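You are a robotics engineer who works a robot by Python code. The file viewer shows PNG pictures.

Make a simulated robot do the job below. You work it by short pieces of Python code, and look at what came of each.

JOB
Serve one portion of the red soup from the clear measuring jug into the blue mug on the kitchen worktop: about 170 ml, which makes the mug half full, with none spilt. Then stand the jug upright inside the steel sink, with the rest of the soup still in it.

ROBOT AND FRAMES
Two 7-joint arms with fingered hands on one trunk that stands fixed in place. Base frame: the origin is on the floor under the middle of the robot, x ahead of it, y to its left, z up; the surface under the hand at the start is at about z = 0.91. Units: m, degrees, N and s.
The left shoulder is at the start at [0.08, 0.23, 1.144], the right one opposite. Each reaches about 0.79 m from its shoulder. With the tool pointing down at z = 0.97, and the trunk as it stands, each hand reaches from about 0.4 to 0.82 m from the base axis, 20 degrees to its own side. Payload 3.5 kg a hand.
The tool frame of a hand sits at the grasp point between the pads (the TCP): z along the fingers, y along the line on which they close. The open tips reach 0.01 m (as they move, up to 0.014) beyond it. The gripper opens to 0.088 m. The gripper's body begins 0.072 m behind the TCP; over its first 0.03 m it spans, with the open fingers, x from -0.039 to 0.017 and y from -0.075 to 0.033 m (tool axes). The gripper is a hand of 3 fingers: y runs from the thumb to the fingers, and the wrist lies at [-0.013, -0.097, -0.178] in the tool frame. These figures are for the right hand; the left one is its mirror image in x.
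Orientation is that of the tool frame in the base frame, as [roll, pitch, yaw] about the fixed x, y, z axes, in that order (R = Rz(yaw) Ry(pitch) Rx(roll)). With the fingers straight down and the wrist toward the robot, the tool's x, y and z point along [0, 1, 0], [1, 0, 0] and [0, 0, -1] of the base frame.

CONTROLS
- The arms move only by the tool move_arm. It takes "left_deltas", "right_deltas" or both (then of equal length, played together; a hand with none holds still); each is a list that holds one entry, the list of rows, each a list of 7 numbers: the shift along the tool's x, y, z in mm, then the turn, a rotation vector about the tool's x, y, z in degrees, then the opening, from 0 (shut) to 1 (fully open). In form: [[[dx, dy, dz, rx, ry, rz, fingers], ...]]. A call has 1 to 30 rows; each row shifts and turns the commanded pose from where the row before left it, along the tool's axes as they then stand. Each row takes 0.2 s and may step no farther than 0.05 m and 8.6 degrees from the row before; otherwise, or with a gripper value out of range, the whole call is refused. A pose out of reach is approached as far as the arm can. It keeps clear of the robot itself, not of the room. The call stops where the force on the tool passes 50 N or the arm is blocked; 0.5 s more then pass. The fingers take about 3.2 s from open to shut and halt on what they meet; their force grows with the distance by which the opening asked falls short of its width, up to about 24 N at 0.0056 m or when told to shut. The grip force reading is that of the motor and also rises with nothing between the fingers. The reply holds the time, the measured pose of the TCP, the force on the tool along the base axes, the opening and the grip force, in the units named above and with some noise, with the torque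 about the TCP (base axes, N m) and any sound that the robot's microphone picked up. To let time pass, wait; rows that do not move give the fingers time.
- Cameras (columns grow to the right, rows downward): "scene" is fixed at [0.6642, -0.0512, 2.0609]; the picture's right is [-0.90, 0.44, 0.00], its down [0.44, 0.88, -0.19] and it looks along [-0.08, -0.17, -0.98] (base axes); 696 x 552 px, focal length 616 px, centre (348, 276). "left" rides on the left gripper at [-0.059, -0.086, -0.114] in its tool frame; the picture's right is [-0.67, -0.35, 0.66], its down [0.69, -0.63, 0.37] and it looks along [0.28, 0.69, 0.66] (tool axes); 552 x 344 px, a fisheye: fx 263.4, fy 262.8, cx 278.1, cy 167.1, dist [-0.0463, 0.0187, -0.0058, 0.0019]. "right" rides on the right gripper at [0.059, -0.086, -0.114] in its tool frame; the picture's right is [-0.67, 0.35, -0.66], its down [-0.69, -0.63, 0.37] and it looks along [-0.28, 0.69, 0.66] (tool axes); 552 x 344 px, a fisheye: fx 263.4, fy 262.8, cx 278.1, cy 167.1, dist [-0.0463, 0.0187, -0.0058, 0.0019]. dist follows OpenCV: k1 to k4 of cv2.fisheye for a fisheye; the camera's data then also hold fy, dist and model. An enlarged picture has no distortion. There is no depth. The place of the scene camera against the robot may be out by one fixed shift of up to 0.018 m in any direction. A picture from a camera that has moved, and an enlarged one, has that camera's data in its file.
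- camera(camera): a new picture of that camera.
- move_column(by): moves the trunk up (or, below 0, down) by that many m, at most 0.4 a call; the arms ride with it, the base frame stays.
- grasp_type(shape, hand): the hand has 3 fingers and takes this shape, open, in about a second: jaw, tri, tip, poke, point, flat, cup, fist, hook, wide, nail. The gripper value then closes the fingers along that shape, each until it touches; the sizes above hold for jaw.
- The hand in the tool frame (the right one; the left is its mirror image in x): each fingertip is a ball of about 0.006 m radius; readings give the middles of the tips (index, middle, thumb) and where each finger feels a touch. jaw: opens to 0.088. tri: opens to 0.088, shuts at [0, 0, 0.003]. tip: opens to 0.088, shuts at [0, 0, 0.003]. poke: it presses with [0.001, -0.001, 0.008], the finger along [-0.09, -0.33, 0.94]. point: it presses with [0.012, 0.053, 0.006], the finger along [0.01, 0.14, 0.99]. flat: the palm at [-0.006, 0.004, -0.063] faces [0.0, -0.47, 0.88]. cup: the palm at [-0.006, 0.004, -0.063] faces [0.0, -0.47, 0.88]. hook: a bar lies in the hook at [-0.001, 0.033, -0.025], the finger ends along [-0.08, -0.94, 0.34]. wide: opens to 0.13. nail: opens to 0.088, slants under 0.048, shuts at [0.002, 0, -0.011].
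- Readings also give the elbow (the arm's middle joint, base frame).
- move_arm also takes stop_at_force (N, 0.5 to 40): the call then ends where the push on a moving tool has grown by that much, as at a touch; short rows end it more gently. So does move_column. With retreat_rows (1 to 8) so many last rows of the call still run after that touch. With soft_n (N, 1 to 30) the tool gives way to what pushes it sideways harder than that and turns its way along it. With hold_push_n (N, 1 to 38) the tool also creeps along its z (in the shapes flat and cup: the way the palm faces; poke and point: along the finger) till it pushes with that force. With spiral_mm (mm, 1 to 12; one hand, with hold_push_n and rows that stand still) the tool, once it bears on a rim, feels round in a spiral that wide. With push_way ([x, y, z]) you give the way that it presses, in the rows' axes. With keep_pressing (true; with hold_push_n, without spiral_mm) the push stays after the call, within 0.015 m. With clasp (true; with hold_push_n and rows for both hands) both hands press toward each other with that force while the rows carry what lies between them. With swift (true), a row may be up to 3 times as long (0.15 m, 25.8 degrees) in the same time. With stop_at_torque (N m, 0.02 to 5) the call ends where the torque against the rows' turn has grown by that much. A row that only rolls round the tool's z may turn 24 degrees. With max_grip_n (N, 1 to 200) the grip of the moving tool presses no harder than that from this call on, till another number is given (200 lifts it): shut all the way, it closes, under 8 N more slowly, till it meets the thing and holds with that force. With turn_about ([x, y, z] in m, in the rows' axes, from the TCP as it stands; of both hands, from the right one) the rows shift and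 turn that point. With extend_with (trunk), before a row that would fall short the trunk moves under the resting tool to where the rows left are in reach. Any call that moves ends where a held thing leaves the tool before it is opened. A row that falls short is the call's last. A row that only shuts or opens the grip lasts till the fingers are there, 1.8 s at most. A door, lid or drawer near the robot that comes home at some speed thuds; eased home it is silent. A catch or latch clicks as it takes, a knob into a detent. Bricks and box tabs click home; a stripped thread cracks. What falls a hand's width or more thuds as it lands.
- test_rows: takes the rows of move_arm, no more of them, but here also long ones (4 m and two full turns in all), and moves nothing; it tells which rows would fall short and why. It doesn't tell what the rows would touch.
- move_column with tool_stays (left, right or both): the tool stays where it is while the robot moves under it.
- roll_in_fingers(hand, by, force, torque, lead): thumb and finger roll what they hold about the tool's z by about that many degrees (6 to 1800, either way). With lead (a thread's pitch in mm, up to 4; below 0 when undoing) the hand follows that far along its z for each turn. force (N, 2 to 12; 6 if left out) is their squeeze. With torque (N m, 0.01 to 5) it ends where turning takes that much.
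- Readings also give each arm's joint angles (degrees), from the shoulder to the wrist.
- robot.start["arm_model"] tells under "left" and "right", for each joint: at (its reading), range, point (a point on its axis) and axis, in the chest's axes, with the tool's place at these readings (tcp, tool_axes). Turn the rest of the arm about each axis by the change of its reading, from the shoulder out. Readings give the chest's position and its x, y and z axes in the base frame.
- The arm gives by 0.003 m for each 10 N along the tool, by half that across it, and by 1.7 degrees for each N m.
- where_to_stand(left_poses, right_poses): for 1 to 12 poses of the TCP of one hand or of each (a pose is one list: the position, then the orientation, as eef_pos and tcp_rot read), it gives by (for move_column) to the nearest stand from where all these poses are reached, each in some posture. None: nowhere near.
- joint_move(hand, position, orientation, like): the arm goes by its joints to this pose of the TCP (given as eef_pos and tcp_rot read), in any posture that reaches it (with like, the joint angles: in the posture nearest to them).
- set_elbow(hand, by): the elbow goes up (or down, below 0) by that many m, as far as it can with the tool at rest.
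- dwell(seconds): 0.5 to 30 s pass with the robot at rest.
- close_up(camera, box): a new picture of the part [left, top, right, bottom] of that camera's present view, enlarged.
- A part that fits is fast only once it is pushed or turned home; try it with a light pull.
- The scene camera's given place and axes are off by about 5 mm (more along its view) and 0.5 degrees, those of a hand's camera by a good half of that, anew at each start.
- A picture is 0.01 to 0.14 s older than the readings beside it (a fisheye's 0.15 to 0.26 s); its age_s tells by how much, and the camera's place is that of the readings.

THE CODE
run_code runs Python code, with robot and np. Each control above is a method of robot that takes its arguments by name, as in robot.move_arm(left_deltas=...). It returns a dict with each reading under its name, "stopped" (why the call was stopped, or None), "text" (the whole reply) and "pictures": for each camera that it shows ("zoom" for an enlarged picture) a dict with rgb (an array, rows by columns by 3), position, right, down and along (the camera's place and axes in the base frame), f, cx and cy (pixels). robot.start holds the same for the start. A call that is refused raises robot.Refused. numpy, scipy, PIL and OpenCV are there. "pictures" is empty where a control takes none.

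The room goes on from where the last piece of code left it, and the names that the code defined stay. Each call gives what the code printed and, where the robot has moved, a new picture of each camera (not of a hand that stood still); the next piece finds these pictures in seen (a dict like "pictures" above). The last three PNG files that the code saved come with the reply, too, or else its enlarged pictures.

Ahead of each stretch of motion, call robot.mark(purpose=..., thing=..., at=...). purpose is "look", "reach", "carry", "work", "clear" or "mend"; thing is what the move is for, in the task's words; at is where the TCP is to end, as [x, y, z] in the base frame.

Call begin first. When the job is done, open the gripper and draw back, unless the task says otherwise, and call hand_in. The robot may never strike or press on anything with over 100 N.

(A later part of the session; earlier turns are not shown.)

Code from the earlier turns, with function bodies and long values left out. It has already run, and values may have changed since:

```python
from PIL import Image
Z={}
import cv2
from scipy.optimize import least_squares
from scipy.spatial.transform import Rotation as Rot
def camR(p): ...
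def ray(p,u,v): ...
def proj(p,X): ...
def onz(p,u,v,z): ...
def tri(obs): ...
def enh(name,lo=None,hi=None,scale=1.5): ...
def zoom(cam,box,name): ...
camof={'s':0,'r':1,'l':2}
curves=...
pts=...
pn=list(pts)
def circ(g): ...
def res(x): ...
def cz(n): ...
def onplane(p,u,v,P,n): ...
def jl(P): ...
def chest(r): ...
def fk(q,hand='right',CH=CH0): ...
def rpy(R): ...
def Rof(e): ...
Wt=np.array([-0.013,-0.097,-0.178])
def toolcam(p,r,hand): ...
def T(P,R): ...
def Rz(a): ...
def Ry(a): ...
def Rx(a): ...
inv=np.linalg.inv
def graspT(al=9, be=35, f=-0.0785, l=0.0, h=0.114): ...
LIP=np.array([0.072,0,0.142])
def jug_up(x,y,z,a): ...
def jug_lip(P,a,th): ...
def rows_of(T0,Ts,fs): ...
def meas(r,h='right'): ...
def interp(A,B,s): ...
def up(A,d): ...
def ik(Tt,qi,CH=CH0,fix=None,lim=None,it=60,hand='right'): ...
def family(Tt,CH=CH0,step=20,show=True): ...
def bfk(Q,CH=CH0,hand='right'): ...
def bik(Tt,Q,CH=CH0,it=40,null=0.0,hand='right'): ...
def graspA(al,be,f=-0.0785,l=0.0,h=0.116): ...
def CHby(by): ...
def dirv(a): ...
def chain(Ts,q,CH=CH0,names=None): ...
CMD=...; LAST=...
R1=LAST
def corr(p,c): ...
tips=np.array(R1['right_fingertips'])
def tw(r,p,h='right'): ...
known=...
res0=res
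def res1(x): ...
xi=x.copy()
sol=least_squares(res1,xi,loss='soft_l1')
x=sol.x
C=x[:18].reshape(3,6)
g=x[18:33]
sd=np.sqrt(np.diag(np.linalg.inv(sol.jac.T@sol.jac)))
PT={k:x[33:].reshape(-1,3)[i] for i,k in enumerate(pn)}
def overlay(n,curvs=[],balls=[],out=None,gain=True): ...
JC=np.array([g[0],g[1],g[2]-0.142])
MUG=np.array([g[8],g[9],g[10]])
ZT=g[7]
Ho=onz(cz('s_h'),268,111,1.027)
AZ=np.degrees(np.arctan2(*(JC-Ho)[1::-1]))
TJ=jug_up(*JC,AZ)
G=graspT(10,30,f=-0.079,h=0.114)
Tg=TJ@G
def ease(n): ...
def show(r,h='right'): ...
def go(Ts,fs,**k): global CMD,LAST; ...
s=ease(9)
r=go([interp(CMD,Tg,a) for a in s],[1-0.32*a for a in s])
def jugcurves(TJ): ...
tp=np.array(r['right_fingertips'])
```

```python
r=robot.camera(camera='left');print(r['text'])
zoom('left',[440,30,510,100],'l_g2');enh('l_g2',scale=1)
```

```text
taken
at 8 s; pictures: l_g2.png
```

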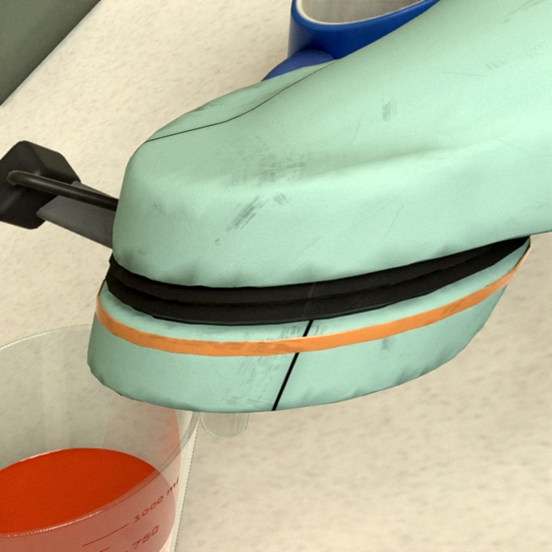

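```python
Tg2=up(Tg,-0.0015)
r=go([Tg2]*6,[0.6,0.53,0.45,0,0,0]); R3=r
zoom('right',[185,125,345,285],'r_g3');zoom('scene',[285,195,375,270],'s_g3')
tp=np.array(r['right_fingertips'])
print([ (inv(TJ)@np.r_[tw(r,t),1])[:3] for t in tp])
for n in('r_g3','s_g3'):overlay(n,jugcurves(TJ),[(tw(r,t),0.006) for t in tp])
```

```text
t 9.3 stop None
right_eef_pos: [0.5891, -0.2937, 1.0323]
right_tcp_rot: [-168.7, -29.4, -12.2]
right_ft_force: [0.4, 0.0, 0.4]
right_mean force: [0.41, 0.57, 0.23]
right_wrist_torque: [-0.23, 0.04, 0.06]
right_finger_gap: 0.0371
right_grip_force: 24.3
right_shape: jaw
right_fingertips: [[0.0053, 0.0269, 0.0031], [-0.0101, 0.028, 0.0025], [-0.0012, -0.0257, 0.0017]]
right_touch: [[0.0037, 0.0231, 0.0042], [-0.0104, 0.023, 0.004], [0.0004, -0.0232, 0.0021]]
right_joint angles: [122.7, 67.9, -108.9, 102.3, -134.9, 104.6, -47.2]
right_elbow: [0.2952, -0.4038, 1.2671]
right joints allow a turn about the tool's z of: [210.0, -60.0]
chest position: [0.0272, -0.0009, 1.1168]
err mm [ 1.4336 -0.0233  1.58  ] deg(tool) [-0.1762 -0.108  -0.0364]
[array([-0.106 , -0.0076,  0.1129]), array([-0.1058,  0.0061,  0.1057]), array([-0.0538, -0.0013,  0.1199])]
at 9 s; pictures: scene, right, s_g3.png, r_g3_o.png, s_g3_o.png
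```

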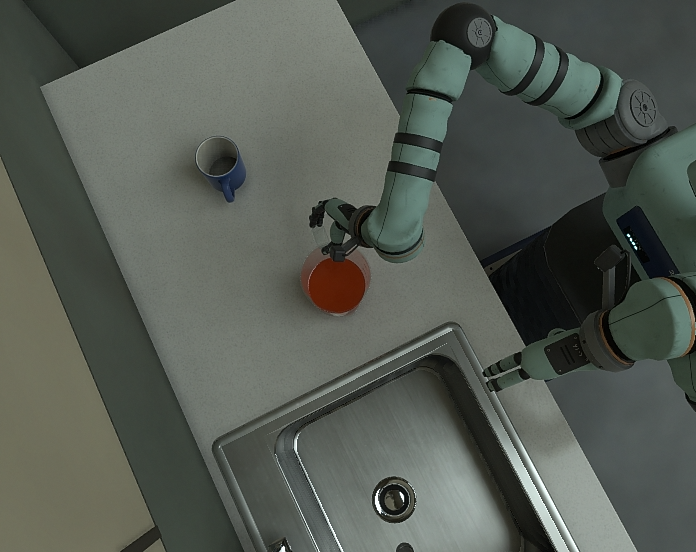

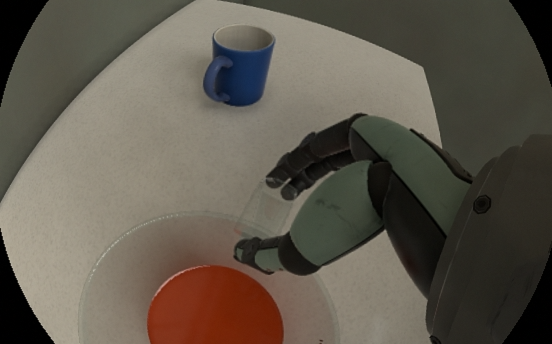

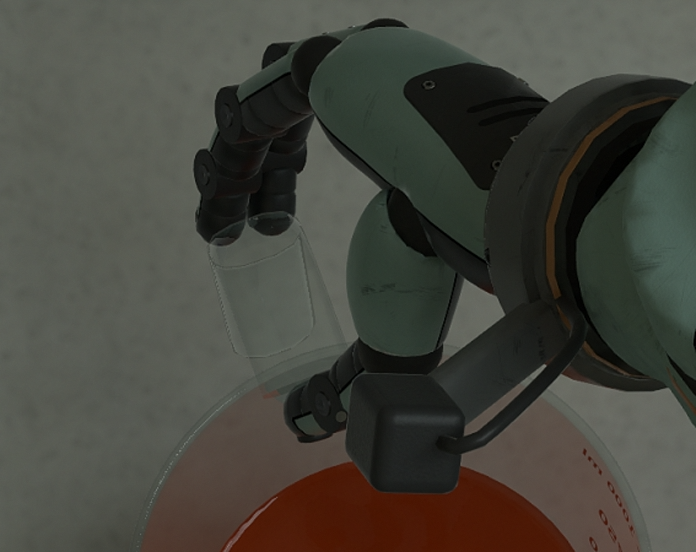

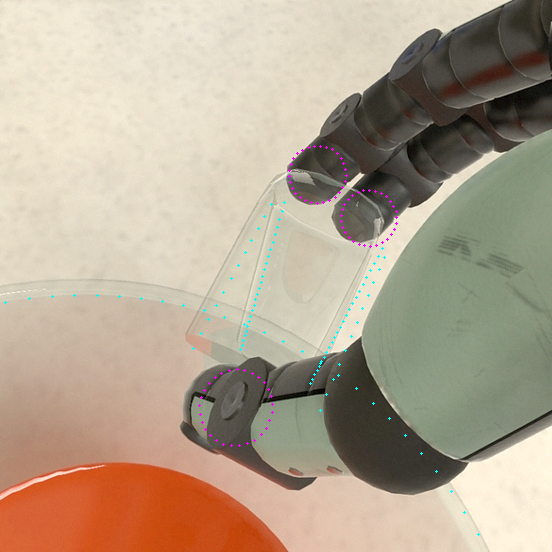

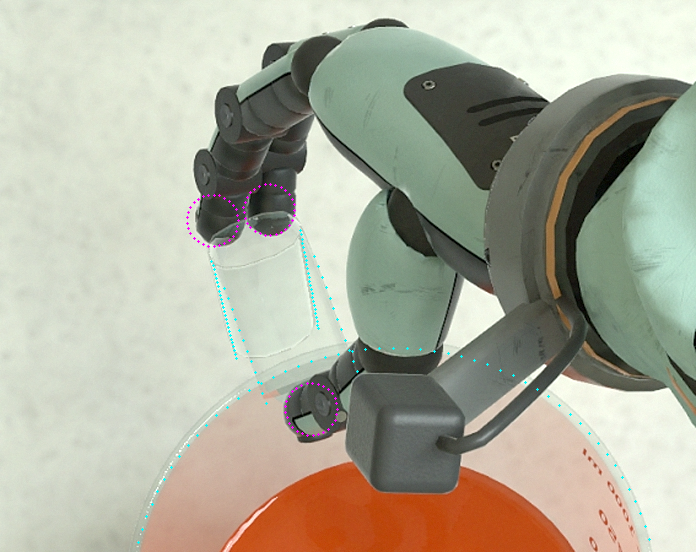

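```python
Tl=up(Tg2,0.03)
robot.mark(purpose='carry',thing='clear measuring jug',at=[float(v) for v in Tl[:3,3]])
r=go([interp(Tg2,Tl,a) for a in ease(7)]+[Tl]*3,0); R4=r
zoom('right',[185,125,345,285],'r_g4');zoom('scene',[275,195,405,325],'s_g4');zoom('left',[400,50,505,155],'l_g4')
tp=np.array(r['right_fingertips'])
TJl=meas(r)@inv(meas(R3))@TJ
for n in('r_g4','s_g4','l_g4'):overlay(n,jugcurves(TJl),[(tw(r,t),0.006) for t in tp])
```

```text
t 11.4 stop None
right_eef_pos: [0.5882, -0.2938, 1.0599]
right_tcp_rot: [-168.7, -29.1, -12.3]
right_ft_force: [-0.2, -0.3, -6.2]
right_mean force: [-0.04, 0.27, -5.56]
right_wrist_torque: [-0.43, 0.05, 0.0]
right_finger_gap: 0.0366
right_grip_force: 24.2
right_shape: jaw
right_fingertips: [[0.0053, 0.0269, 0.0031], [-0.0087, 0.0281, 0.0036], [-0.0012, -0.0257, 0.0017]]
right_touch: [[0.0036, 0.0226, 0.0039], [-0.0087, 0.0254, 0.0038], [-0.0008, -0.0227, 0.0028]]
right_joint angles: [126.4, 68.6, -108.9, 101.0, -133.3, 107.1, -51.6]
right_elbow: [0.2857, -0.4062, 1.2805]
right joints allow a turn about the tool's z of: [210.0, -130.0]
chest position: [0.0296, -0.0018, 1.118]
err mm [ 0.5336 -0.1233 -0.82  ] deg(tool) [-0.2253 -0.3849  0.1083]
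at 11 s; pictures: scene, right, r_g4_o.png, s_g4_o.png, l_g4_o.png
```

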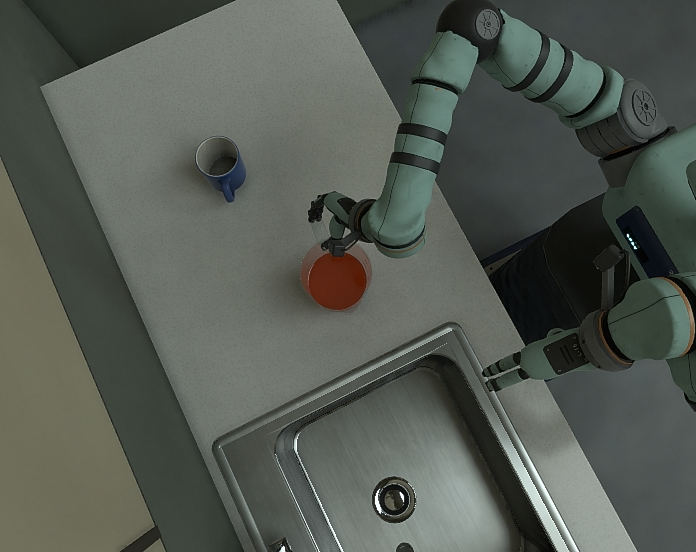

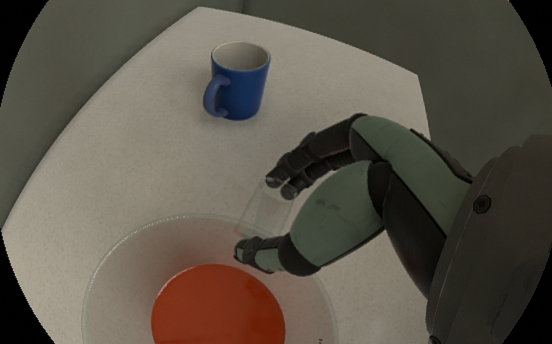

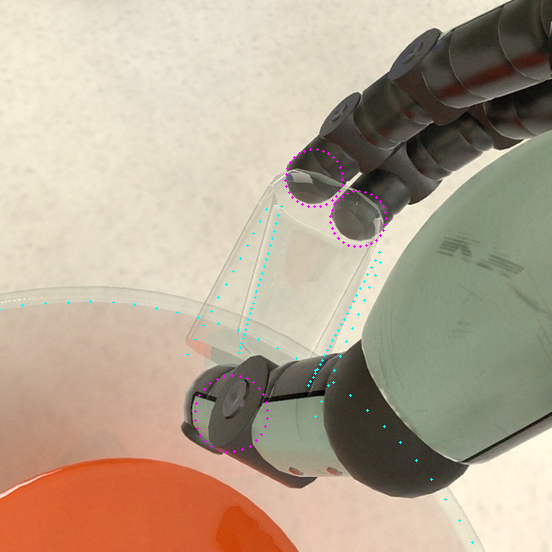

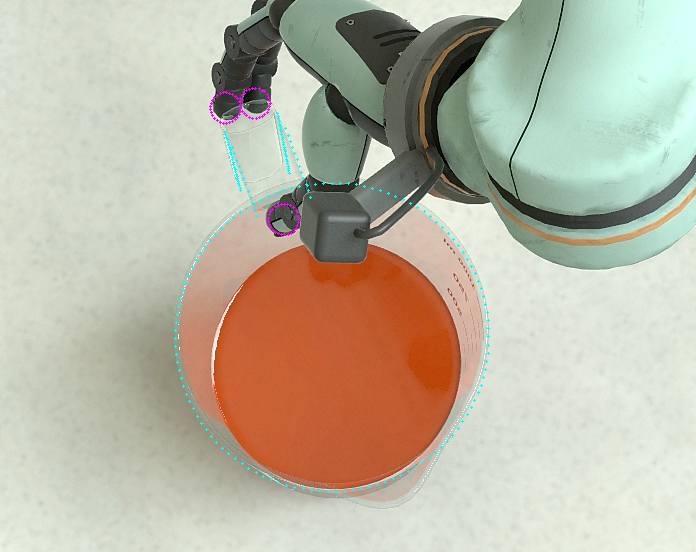

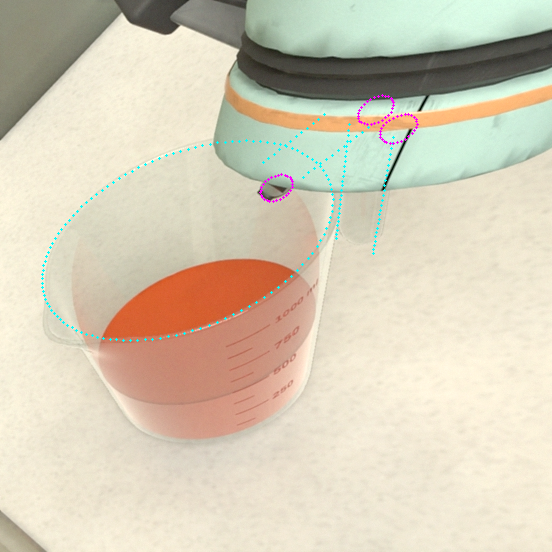

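```python
zoom('right',[75,205,345,344],'r_j4');enh('r_j4',scale=1)
enh('s_g4',scale=1);enh('l_g4',scale=1)
```

```text
at 11 s; pictures: r_j4.png, s_g4.png, l_g4.png
```

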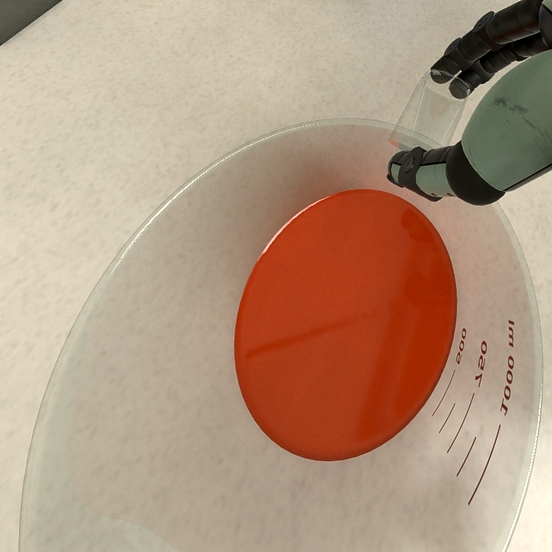

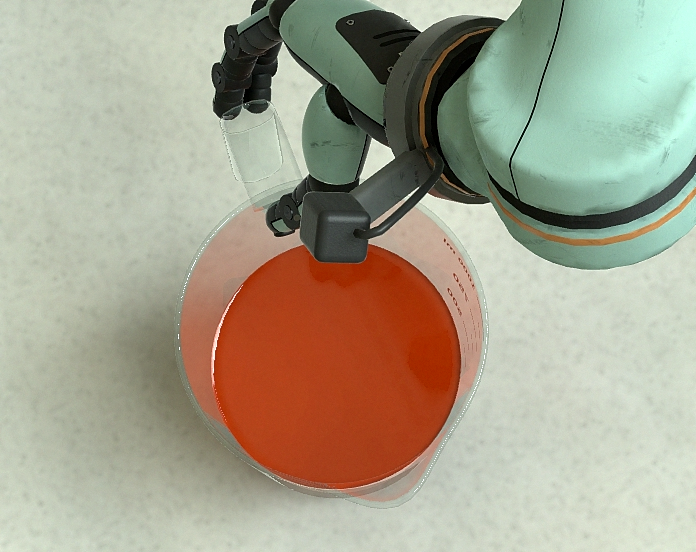

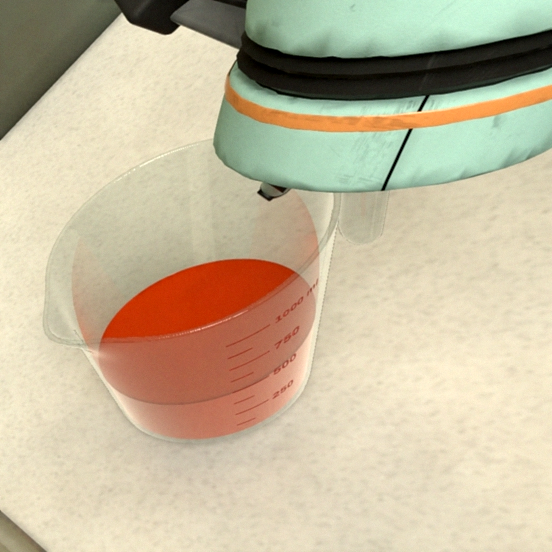

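```python
def tf(M,p): return np.asarray(p)@M[:3,:3].T+M[:3,3]
mk={'1000a':((193,270),(223,377)),'1000b':((216,307),(265,358)),'750a':((177,300),(226,398)),'750b':((198,335),(264,381)),'500a':((162,329),(228,419)),'500b':((181,362),(263,406)),'250a':((146,357),(230,441)),'250b':((164,389),(262,429))}
JF={}
for k,(a,b) in mk.items():
    X,e=tri([(cz('r_jug'),*a),(cz('l_jug'),*b)]);JF[k]=tf(inv(TJ),X);print(k,JF[k],round(np.hypot(*JF[k][:2]),4),e)
for k in('hfar','hnear','hend','spout'):JF[k]=tf(inv(TJ),PT[k]);print(k,JF[k])
def fitjug(T0,rim,feat,bot={}):
    def mk_(p): return T0@T(p[:3],Rot.from_rotvec(p[3:]).as_matrix())
    def rr(p):
        M=mk_(p);Mi=inv(M);o=[]
        for dd,hh,rad in ((rim,0.142,0.0593),(bot,0.0034,0.0511)):
          for n,l in dd.items():
            c=cz(n)
            for u,v in l:
                a,d=ray(c,u,v);a=tf(Mi,a);d=Mi[:3,:3]@d;P=a+d*(hh-a[2])/d[2];o.append((np.hypot(P[0],P[1])-rad)/0.001)
        for k,n,u,v in feat:
            a,d=ray(cz(n),u,v);o+=list(np.cross(tf(M,JF[k])-a,d)/0.0012)
        return np.r_[o,p[:3]/0.02,p[3:]/0.2]
    s=least_squares(rr,np.zeros(6),loss='soft_l1');print('fit',s.x[:3],np.degrees(s.x[3:]),np.sqrt(np.mean(s.fun**2)))
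    return mk_(s.x)
TJ4=fitjug(TJl,{'r_j4':[(340,118),(270,134),(200,175),(140,232),(85,310),(45,400),(22,490),(520,238),(540,310),(543,400),(530,490)],
 's_g4':[(175,335),(185,280),(215,228),(182,385),(205,428),(450,228),(478,275),(489,330),(480,385)],
 'l_g4':[(200,142),(150,160),(100,196),(340,205),(325,252),(280,292),(220,322),(160,338)]},
 [('1000a','r_j4',468,505),('1000b','r_j4',499,425),('750a','r_j4',447,453),('750b','r_j4',474,393),('500a','r_j4',431,417),('500b','r_j4',454,370),('hfar','r_j4',389,140),
  ('1000a','l_g4',226,346),('1000b','l_g4',269,325),('750a','l_g4',229,370),('750b','l_g4',269,351),('250a','l_g4',235,415),('250b','l_g4',268,401),('hend','l_g4',361,236),('spout','s_g4',400,507),('spout','l_g4',46,335)],
 {'l_g4':[(190,443),(150,436),(240,433),(285,410)]})
GJ=inv(TJ4)@meas(R4)
print(TJ4,rpy(TJ4[:3,:3]))
for n in('r_j4','s_g4','l_g4'):overlay(n,jugcurves(TJ4)+[tf(TJ4,np.array(list(JF.values())))])
```

```text
1000a [0.0211 0.0549 0.1192] 0.0588 [0.0, 0.0]
1000b [0.0033 0.059  0.1192] 0.0591 [0.0001, 0.0001]
750a [0.0203 0.0532 0.0933] 0.0569 [0.0002, 0.0002]
750b [0.003  0.0569 0.0926] 0.0569 [0.0002, 0.0002]
500a [0.0196 0.0508 0.065 ] 0.0545 [0.0001, 0.0001]
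500b [0.0031 0.0545 0.0631] 0.0546 [0.0004, 0.0004]
250a [0.0195 0.0489 0.0344] 0.0526 [0.0006, 0.0006]
250b [0.003  0.0519 0.0314] 0.052 [0.0007, 0.0007]
hfar [-0.0552 -0.0114  0.1318]
hnear [-0.0556  0.0106  0.1299]
hend [-0.093  -0.0003  0.0299]
spout [ 0.0719 -0.0004  0.1418]
fit [-0.005  -0.0023 -0.0014] [-1.1144  1.0266  0.0878] 0.6401947538486725
[[ 0.1142 -0.9934 -0.0121  0.597 ]
 [ 0.9933  0.1139  0.0189 -0.2198]
 [-0.0174 -0.0142  0.9997  0.941 ]
 [ 0.      0.      0.      1.    ]] [-0.8152  0.9974 83.4427]
at 11 s; pictures: r_j4_o.png, s_g4_o.png, l_g4_o.png
```

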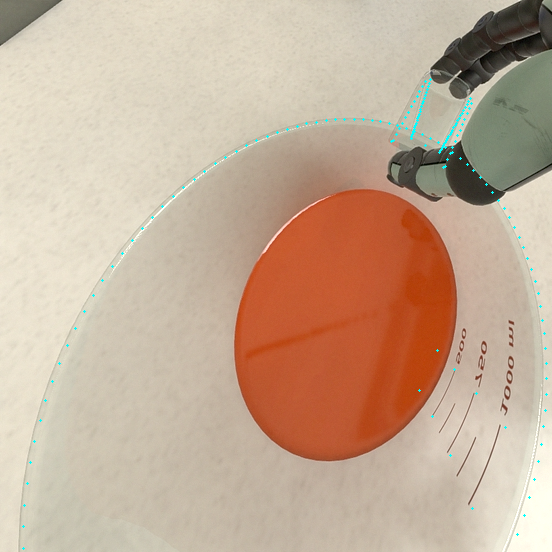

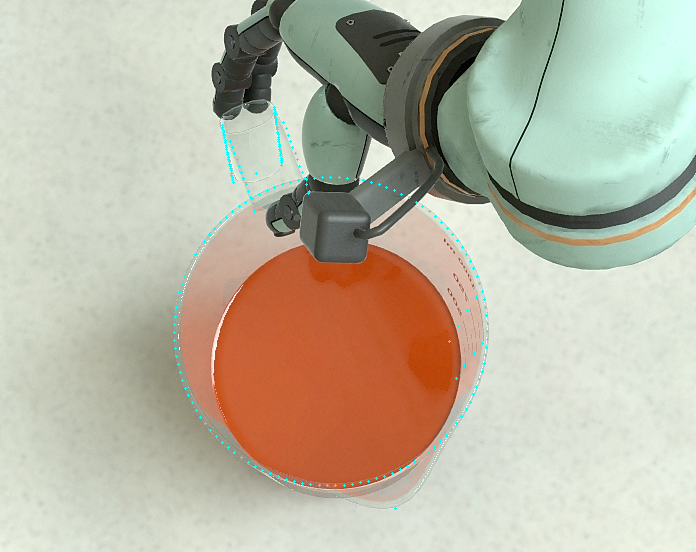

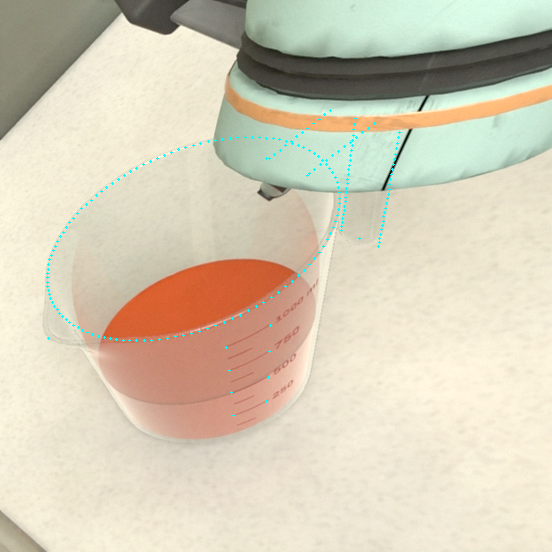

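```python
from scipy.interpolate import CubicSpline
tt=np.linspace(0,2*np.pi,72,endpoint=False);hh=np.linspace(0,0.142,40)
TT,HH=np.meshgrid(tt,hh);aa=(TT+np.pi)%(2*np.pi)-np.pi
RR=0.051+0.0085*HH/0.142+0.0125*np.clip((HH-0.11)/0.032,0,1)*np.exp(-(aa/0.3)**2)
cloud=np.vstack([np.c_[(RR*np.cos(TT)).ravel(),(RR*np.sin(TT)).ravel(),HH.ravel()],np.c_[np.full(12,-0.102),np.zeros(12),np.linspace(0.025,0.135,12)]])
def clear_mug(J):
    P=tf(J,cloud);dr=np.maximum(np.hypot(P[:,0]-MUG[0],P[:,1]-MUG[1])-0.04,0);dz=np.maximum(P[:,2]-MUG[2],0)
    dh=np.linalg.norm(P-[0.70,-0.468,0.965],axis=1).min()-0.035
    return round(np.hypot(dr,dz).min(),3),round(dh,3),round(P[:,2].min()-ZT,3)
PA=72;dP=dirv(PA)
LIP0=MUG-0.013*dP+[0,0,0.024]; LIP1=MUG-0.010*dP+[0,0,0.016]
def bez(K,s):
    from math import comb
    K=np.array(K,float);n=len(K)-1
    return sum(comb(n,i)*((1-s)**(n-i)*s**i)[:,None]*K[i] for i in range(n+1))
def ease5(n):
    s=np.arange(1,n+1)/n; return 0.5*(s**3*(10-15*s+6*s*s))+0.5*s*s*(3-2*s)
Jc=CMD@inv(GJ); L0=tf(Jc,LIP); e0=rpy(Jc[:3,:3]);print(L0,e0)
K=[[*L0,e0[2],e0[1],e0[0]],[0.585,-0.30,1.13,80,2,0],[0.55,-0.50,1.11,74,8,0],[0.61,-0.58,1.085,PA,25,0],[*LIP0,PA,44,0]]
def jl_(k): R=Rz(k[3])@Ry(k[4])@Rx(k[5]); return T(k[:3]-R@LIP,R)
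B=bez(K,ease5(30));Js=[jl_(k) for k in B];Ts=[J@GJ for J in Js]
rw=np.array(rows_of(CMD,Ts,[0]*30))
for k,J,w,A in zip(B,Js,rw,Ts):print(np.round(k,3),[float(c) for c in clear_mug(J)],round(np.linalg.norm(w[:3]),1),round(np.linalg.norm(w[3:6]),1),round(np.linalg.norm(tf(A,Wt)-[0.075,-0.235,1.13]),3))
print(robot.test_rows(right_deltas=[rw.tolist()])['text'])
print(robot.test_rows(right_deltas=[rows_of(CMD,Ts[1::2]+[jug_lip(LIP1,PA,t)@GJ for t in range(48,72,2)],[0]*30)])['text'])
```

```text
[ 0.6025 -0.1454  1.0829] [-1.2303  0.8568 83.5724]
[ 0.602 -0.147  1.083 83.547  0.865 -1.221] [0.178, 0.151, 0.025] 1.2 0.0 0.432
[ 0.602 -0.15   1.084 83.461  0.894 -1.193] [0.175, 0.149, 0.026] 3.9 0.1 0.431
[ 0.601 -0.157  1.086 83.306  0.95  -1.143] [0.17, 0.145, 0.028] 7.0 0.2 0.431
[ 0.6   -0.167  1.089 83.072  1.046 -1.072] [0.163, 0.139, 0.031] 10.4 0.3 0.43
[ 0.598 -0.18   1.092 82.75   1.199 -0.982] [0.153, 0.132, 0.034] 14.0 0.4 0.429
[ 0.596 -0.197  1.096 82.333  1.43  -0.878] [0.141, 0.124, 0.038] 17.7 0.5 0.429
[ 0.594 -0.217  1.099 81.819  1.771 -0.764] [0.128, 0.116, 0.042] 21.3 0.6 0.429
[ 0.591 -0.241  1.103 81.207  2.254 -0.646] [0.116, 0.106, 0.045] 24.6 0.8 0.43
[ 0.588 -0.268  1.106 80.505  2.918 -0.531] [0.105, 0.087, 0.049] 27.6 1.0 0.433
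[ 0.586 -0.297  1.108 79.725  3.804 -0.422] [0.088, 0.071, 0.051] 29.9 1.2 0.437
[ 0.583 -0.328  1.109 78.888  4.949 -0.325] [0.067, 0.059, 0.053] 31.4 1.4 0.443
[ 0.582 -0.36   1.109 78.016  6.384 -0.241] [0.049, 0.052, 0.054] 32.0 1.7 0.452
[ 0.581 -0.391  1.108 77.138  8.129 -0.172] [0.037, 0.054, 0.054] 31.4 2.0 0.463
[ 0.583 -0.422  1.106 76.281 10.189 -0.118] [0.033, 0.062, 0.053] 29.9 2.2 0.474
[ 0.585 -0.45   1.102 75.473 12.554 -0.077] [0.034, 0.074, 0.052] 27.3 2.5 0.487
[ 0.59  -0.474  1.098 74.737 15.19  -0.048] [0.039, 0.088, 0.05] 24.1 2.7 0.5
[ 0.596 -0.495  1.093 74.089 18.049 -0.028] [0.046, 0.099, 0.048] 20.4 2.9 0.512
[ 0.604 -0.512  1.087 73.539 21.066 -0.015] [0.051, 0.108, 0.046] 16.8 3.1 0.524
[ 0.613 -0.525  1.08  73.09  24.161 -0.008] [0.054, 0.113, 0.043] 13.6 3.1 0.534
[ 0.622 -0.534  1.074 72.738 27.252 -0.004] [0.054, 0.113, 0.041] 11.5 3.1 0.543
[ 0.632 -0.539  1.067 72.475 30.252 -0.002] [0.051, 0.106, 0.039] 10.5 3.0 0.551
[ 0.642 -0.541  1.061 72.287 33.079 -0.001] [0.046, 0.098, 0.037] 10.3 2.8 0.557
[ 0.652 -0.541  1.055 72.161 35.663 -0.   ] [0.039, 0.09, 0.035] 10.4 2.6 0.563
[ 0.66  -0.539  1.049 72.083 37.944 -0.   ] [0.032, 0.082, 0.034] 10.2 2.3 0.567
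[ 0.667 -0.536  1.044 72.037 39.878 -0.   ] [0.026, 0.075, 0.033] 9.5 1.9 0.571
[ 0.673 -0.533  1.04  72.014 41.438 -0.   ] [0.021, 0.068, 0.031] 8.2 1.6 0.574
[ 0.678 -0.531  1.037 72.004 42.615 -0.   ] [0.017, 0.063, 0.031] 6.6 1.2 0.576
[ 0.681 -0.529  1.035 72.001 43.415 -0.   ] [0.014, 0.06, 0.03] 4.6 0.8 0.577
[ 0.682 -0.527  1.034 72.    43.863 -0.   ] [0.012, 0.058, 0.03] 2.7 0.4 0.578
[ 0.683 -0.527  1.033 72.    44.     0.   ] [0.012, 0.057, 0.03] 0.8 0.1 0.579
every row is in reach
right fingertips at the last pose, as now bent (base frame): [[0.644, -0.668, 1.133], [0.631, -0.67, 1.128], [0.652, -0.626, 1.103]]
every row is in reach
right fingertips at the last pose, as now bent (base frame): [[0.663, -0.61, 1.179], [0.649, -0.613, 1.177], [0.666, -0.584, 1.133]]
at 11 s; pictures: scene
```

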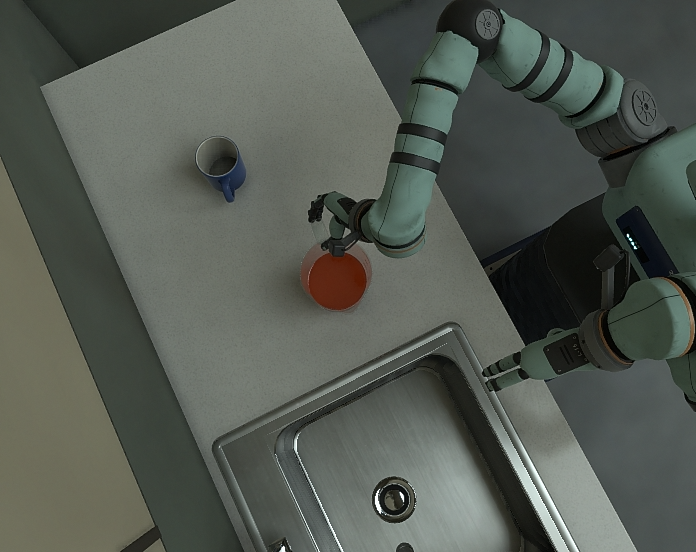

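```python
robot.mark(purpose='carry',thing='clear measuring jug',at=[float(v) for v in Ts[-1][:3,3]])
r=go(Ts,0);R5=r
zoom('scene',[160,50,330,220],'s_5');zoom('right',[75,165,345,344],'r_5');zoom('left',[440,0,530,60],'l_5')
TJ5=meas(r)@inv(GJ)
for n in('s_5','r_5','l_5'):overlay(n,jugcurves(TJ5)+[tf(TJ5,np.array(list(JF.values())))])
```

```text
t 18.2 stop None
right_eef_pos: [0.6468, -0.6451, 1.1197]
right_tcp_rot: [143.6, -23.8, -1.6]
right_ft_force: [0.4, -1.5, -5.7]
right_wrist_torque: [-0.13, 0.08, 0.01]
right_finger_gap: 0.0359
right_grip_force: 24.5
right_shape: jaw
right_fingertips: [[0.0053, 0.0255, 0.002], [-0.009, 0.0264, 0.0028], [-0.0007, -0.0272, 0.0037]]
right_touch: [[0.0042, 0.0224, 0.0036], [-0.0098, 0.0231, 0.0038], [0.0008, -0.024, 0.0031]]
right_joint angles: [113.9, 63.3, -127.1, 44.8, -150.0, 90.2, -85.5]
right_elbow: [0.3151, -0.403, 1.2247]
right joints allow a turn about the tool's z of: [10.0, -90.0]
chest position: [0.0293, -0.003, 1.1168]
err mm [0.9198 0.1777 0.7025] deg(tool) [ 0.3272 -0.1829 -0.05  ]
at 20 s; pictures: scene, right, s_5_o.png, r_5_o.png, l_5_o.png
```

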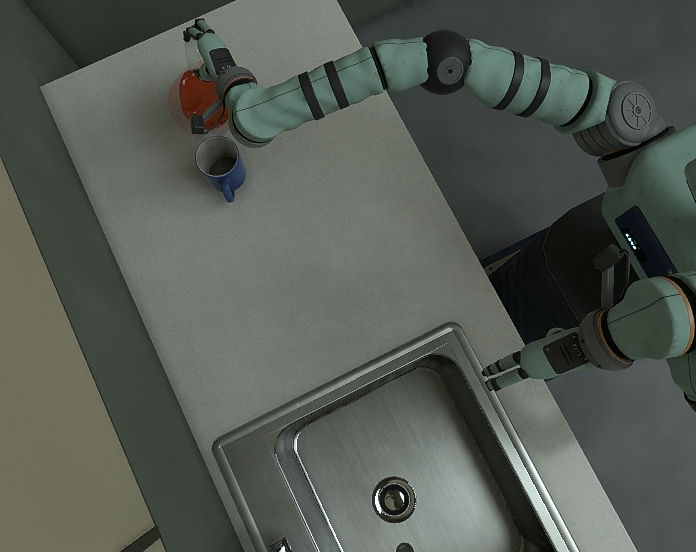

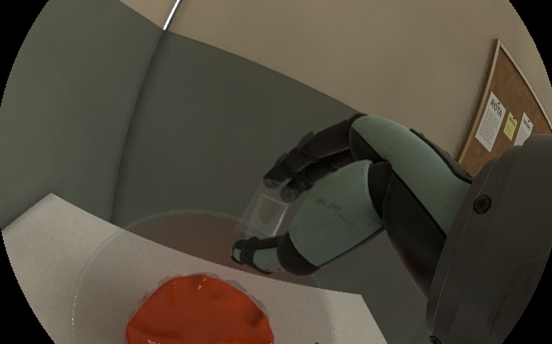

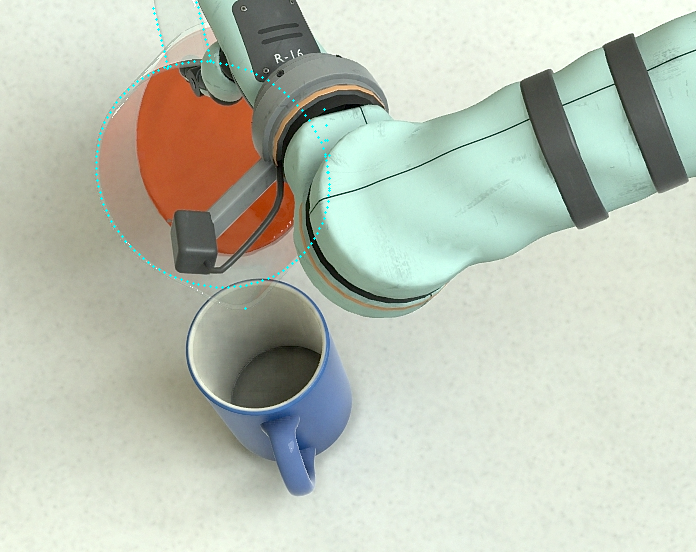

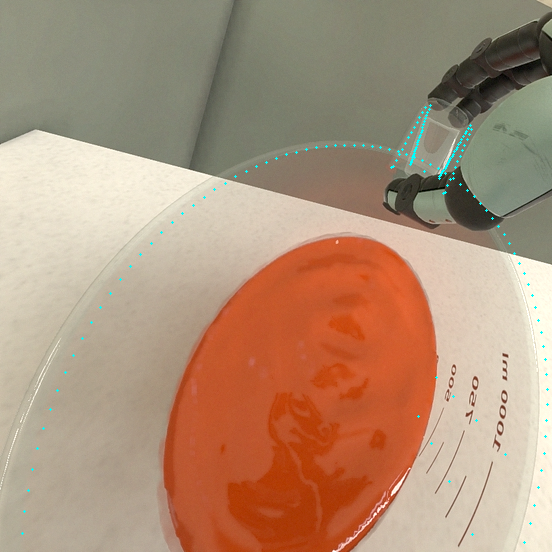

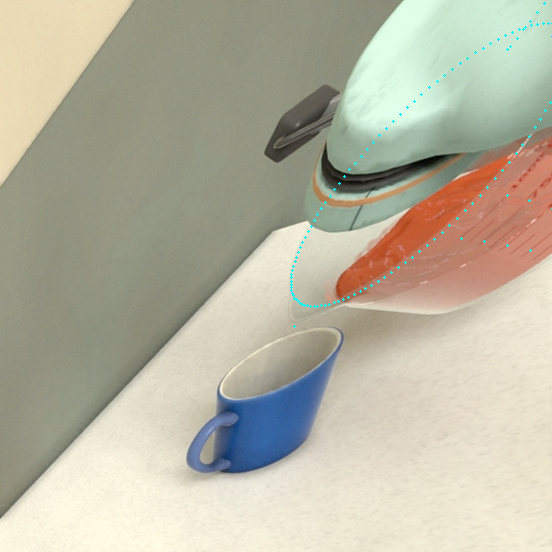

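```python
robot.mark(purpose='work',thing='red soup into the blue mug',at=[float(v) for v in (jug_lip(LIP1,PA,58)@GJ)[:3,3]])
r=robot.dwell(seconds=2.0);show(r);R5=r
zoom('scene',[165,95,275,205],'s_5');enh('s_5',scale=1)
zoom('right',[65,200,345,344],'r_5');enh('r_5',scale=1)
zoom('left',[462,0,512,40],'l_5');enh('l_5',scale=1)
```

```text
t 23.1 stop None
right_eef_pos: [0.6452, -0.6461, 1.1204]
right_tcp_rot: [143.4, -23.9, -1.5]
right_ft_force: [0.3, -1.2, -5.1]
right_mean force: [0.2, -0.2, -5.53]
right_wrist_torque: [-0.22, 0.07, 0.0]
right_finger_gap: 0.0356
right_grip_force: 24.1
right_shape: jaw
right_fingertips: [[0.0056, 0.0241, 0.0028], [-0.0096, 0.027, 0.0024], [-0.0007, -0.0272, 0.0037]]
right_touch: [[0.0047, 0.0217, 0.0038], [-0.0095, 0.0214, 0.0042], [0.0012, -0.0248, 0.0018]]
right_joint angles: [113.9, 63.4, -127.2, 44.9, -150.2, 90.2, -85.3]
right_elbow: [0.3151, -0.403, 1.2247]
chest position: [0.0291, -0.0031, 1.1168]
at 26 s; pictures: scene, s_5.png, r_5.png, l_5.png
```

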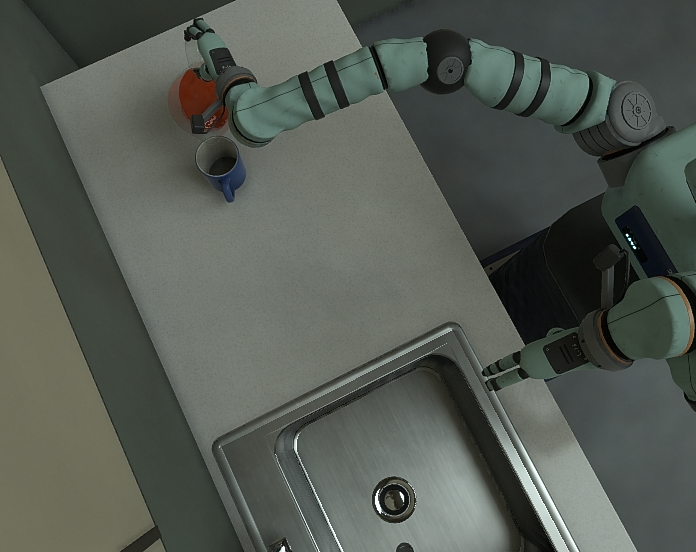

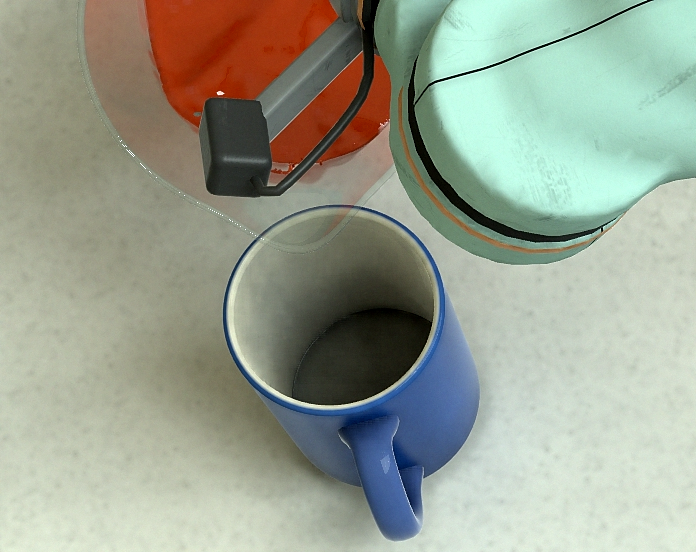

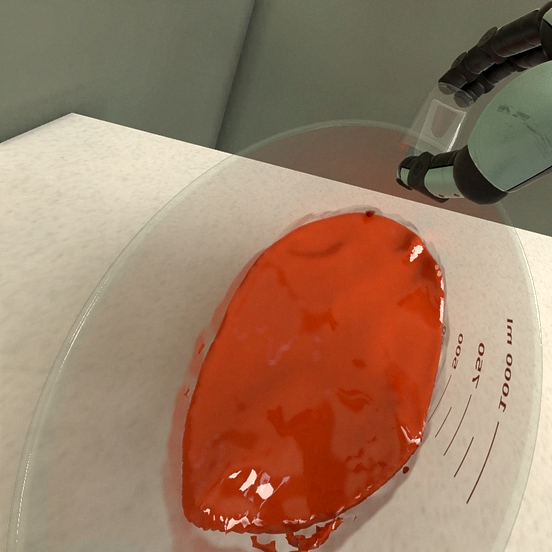

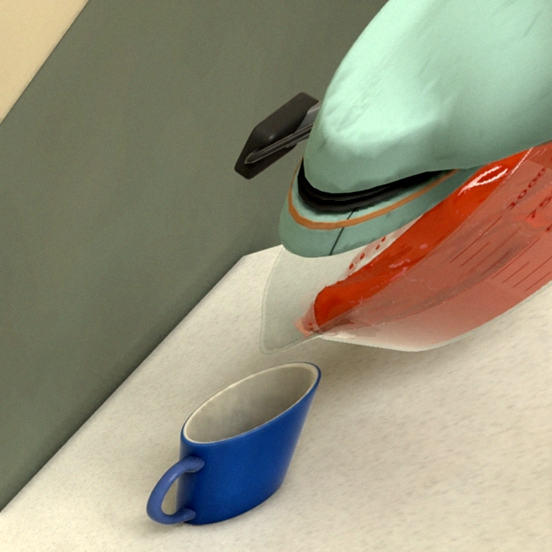

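```python
TJ5=fitjug(meas(R5)@inv(GJ),{'r_5':[(350,119),(280,134),(210,172),(140,240),(85,320),(42,410),(15,500),(520,230),(540,300),(542,390),(528,490)],
 's_5':[(77,20),(86,80),(112,130),(150,170)]},
 [('1000a','r_5',467,503),('1000b','r_5',498,422),('750a','r_5',446,456),('750b','r_5',472,396),('500b','r_5',451,375),('hfar','r_5',402,142),
  ('spout','s_5',303,251),('spout','l_5',264,350)])
print(rpy(TJ5[:3,:3]),tf(TJ5,LIP),tf(TJ5,LIP)-MUG,tri([(cz('s_5'),303,251),(cz('l_5'),264,350)]),LIP0)
def mugcurves(zs):
    t=np.linspace(0,2*np.pi,60);return [np.c_[MUG[0]+r_*np.cos(t),MUG[1]+r_*np.sin(t),0*t+z] for z,r_ in zs]
for n in('s_5','r_5','l_5'):overlay(n,jugcurves(TJ5)+[tf(TJ5,np.array(list(JF.values())))]+mugcurves([(MUG[2],0.0394),(0.9245,0.0337)]))
for uv in [(234,312),(434,305),(335,214),(330,405)]:print(np.linalg.norm((onz(cz('s_5'),*uv,MUG[2])-MUG)[:2]))
```

```text
fit [ 0.0138 -0.0061  0.0037] [-1.4561 -6.0563 -1.7245] 0.6523792738231305
[-2.6754 37.79   70.0969] [ 0.6879 -0.523   1.0437] [ 0.001  -0.0084  0.0343] (array([ 0.6863, -0.5236,  1.0455]), [0.001, 0.001]) [ 0.6829 -0.527   1.0334]
0.035951246899361376
0.03546555665555091
0.03619913063634216
0.03573392029277125
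at 26 s; pictures: s_5_o.png, r_5_o.png, l_5_o.png
```

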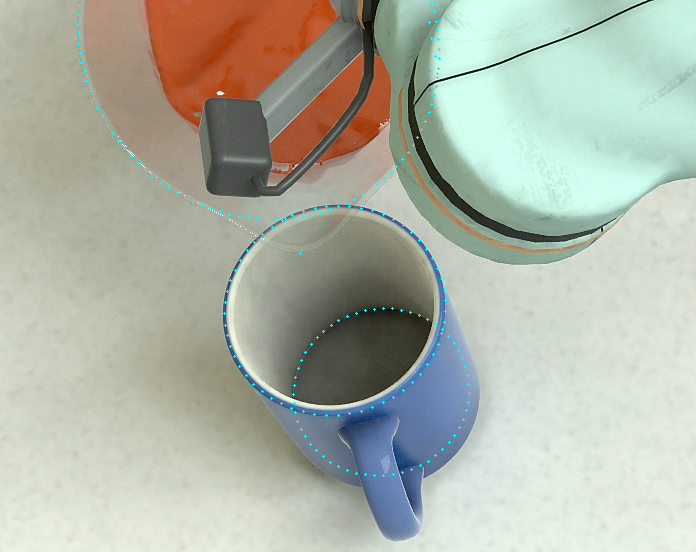

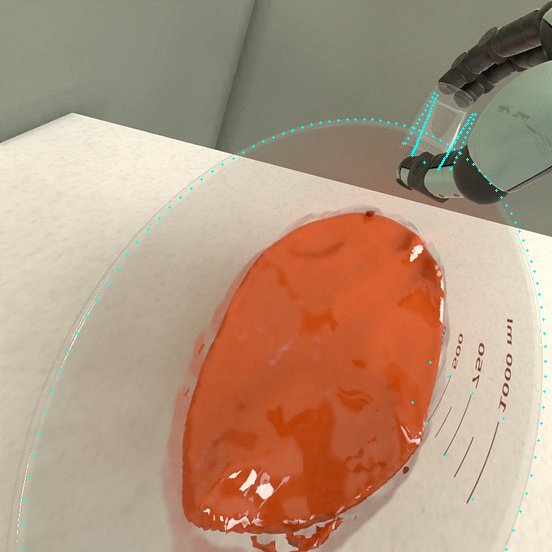

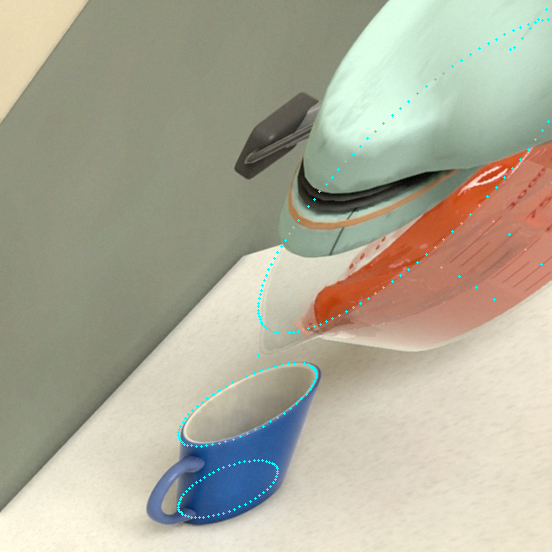

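```python
zoom('right',[65,200,345,344],'r_6');zoom('right',[185,125,345,285],'r_g6');enh('r_6',scale=1);enh('r_g6',scale=1)
for rr_,J in((R4,TJ4),(R5,TJ5)):
    print([tf(inv(J),tw(rr_,t)) for t in rr_['right_fingertips']]);print([tf(inv(J),tw(rr_,t)) for t in rr_['right_touch']])
def track(n0,n1,uv,w=18,s=25):
    a=cv2.cvtColor(Z[n0]['rgb'],cv2.COLOR_RGB2GRAY).astype(np.float32);b=cv2.cvtColor(Z[n1]['rgb'],cv2.COLOR_RGB2GRAY).astype(np.float32)
    pad=w+s;a=cv2.copyMakeBorder(a,pad,pad,pad,pad,cv2.BORDER_REPLICATE);b=cv2.copyMakeBorder(b,pad,pad,pad,pad,cv2.BORDER_REPLICATE)
    u,v=int(uv[0])+pad,int(uv[1])+pad
    m=cv2.matchTemplate(b[v-pad:v+pad+1,u-pad:u+pad+1],a[v-w:v+w+1,u-w:u+w+1],cv2.TM_CCOEFF_NORMED)
    _,mx,_,l=cv2.minMaxLoc(m);return (uv[0]+l[0]-s,uv[1]+l[1]-s),round(mx,2)
for uv in [(467,503),(498,422),(507,350),(472,396),(458,350)]:print(uv,track('r_5','r_6',uv))
print(proj(cz('r_5'),tf(meas(R5)@inv(GJ),np.array([JF['1000a'],JF['1000b']]))))
```

```text
[array([-0.103 , -0.0074,  0.1123]), array([-0.1028,  0.0047,  0.105 ]), array([-0.051 , -0.0013,  0.1203])]
[array([-0.0985, -0.0063,  0.1116]), array([-0.1001,  0.0046,  0.1054]), array([-0.0538, -0.0022,  0.119 ])]
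[array([-0.1018, -0.0076,  0.1208]), array([-0.1044,  0.006 ,  0.114 ]), array([-0.0505, -0.0014,  0.1214])]
[array([-0.0993, -0.0072,  0.1197]), array([-0.0987,  0.0052,  0.1129]), array([-0.0531, -0.0022,  0.1238])]
(467, 503) ((465, 499), 0.94)
(498, 422) ((496, 420), 0.97)
(507, 350) ((505, 349), 0.93)
(472, 396) ((471, 393), 0.95)
(458, 350) ((458, 347), 0.81)
[[482.8591 481.8606]
 [512.5344 407.2047]]
at 30 s; pictures: r_6.png, r_g6.png
```

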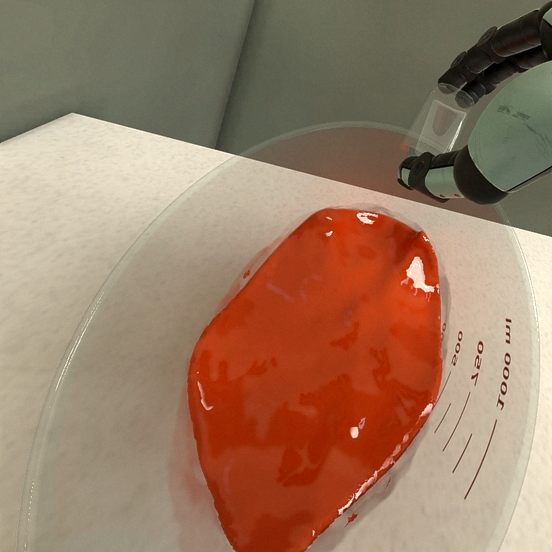

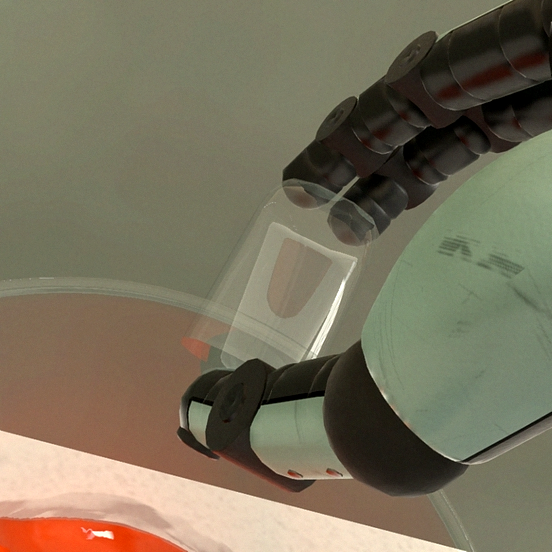

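```python
def crop(n,b,s):
    a=Z[n]['rgb'][b[1]:b[3],b[0]:b[2]].astype(float);a=np.clip(a/np.percentile(a,99),0,1)**0.8*255
    return cv2.resize(a.astype(np.uint8),None,fx=s,fy=s,interpolation=cv2.INTER_CUBIC)
b=(160,120,410,470)
Image.fromarray(np.hstack([crop('r_g3',b,2),crop('r_g4',b,2),crop('r_g6',b,2)])).save('cmp.png')
def edges(n):
    a=cv2.cvtColor(Z[n]['rgb'],cv2.COLOR_RGB2GRAY).astype(np.float32);a=np.log(a+10)
    d=np.abs(cv2.GaussianBlur(a,(0,0),1.0)-cv2.GaussianBlur(a,(0,0),2.5));return np.clip(d*6000,0,255).astype(np.uint8)
Image.fromarray(cv2.resize(np.dstack([edges('r_j4'),edges('r_5'),edges('r_6')]),None,fx=2,fy=2)).save('cmp2.png')
Image.fromarray(cv2.resize(np.dstack([edges('r_g4'),edges('r_g6'),edges('r_g6')]),None,fx=2,fy=2)).save('cmp3.png')
```

```text
at 30 s; pictures: cmp.png, cmp2.png, cmp3.png
```

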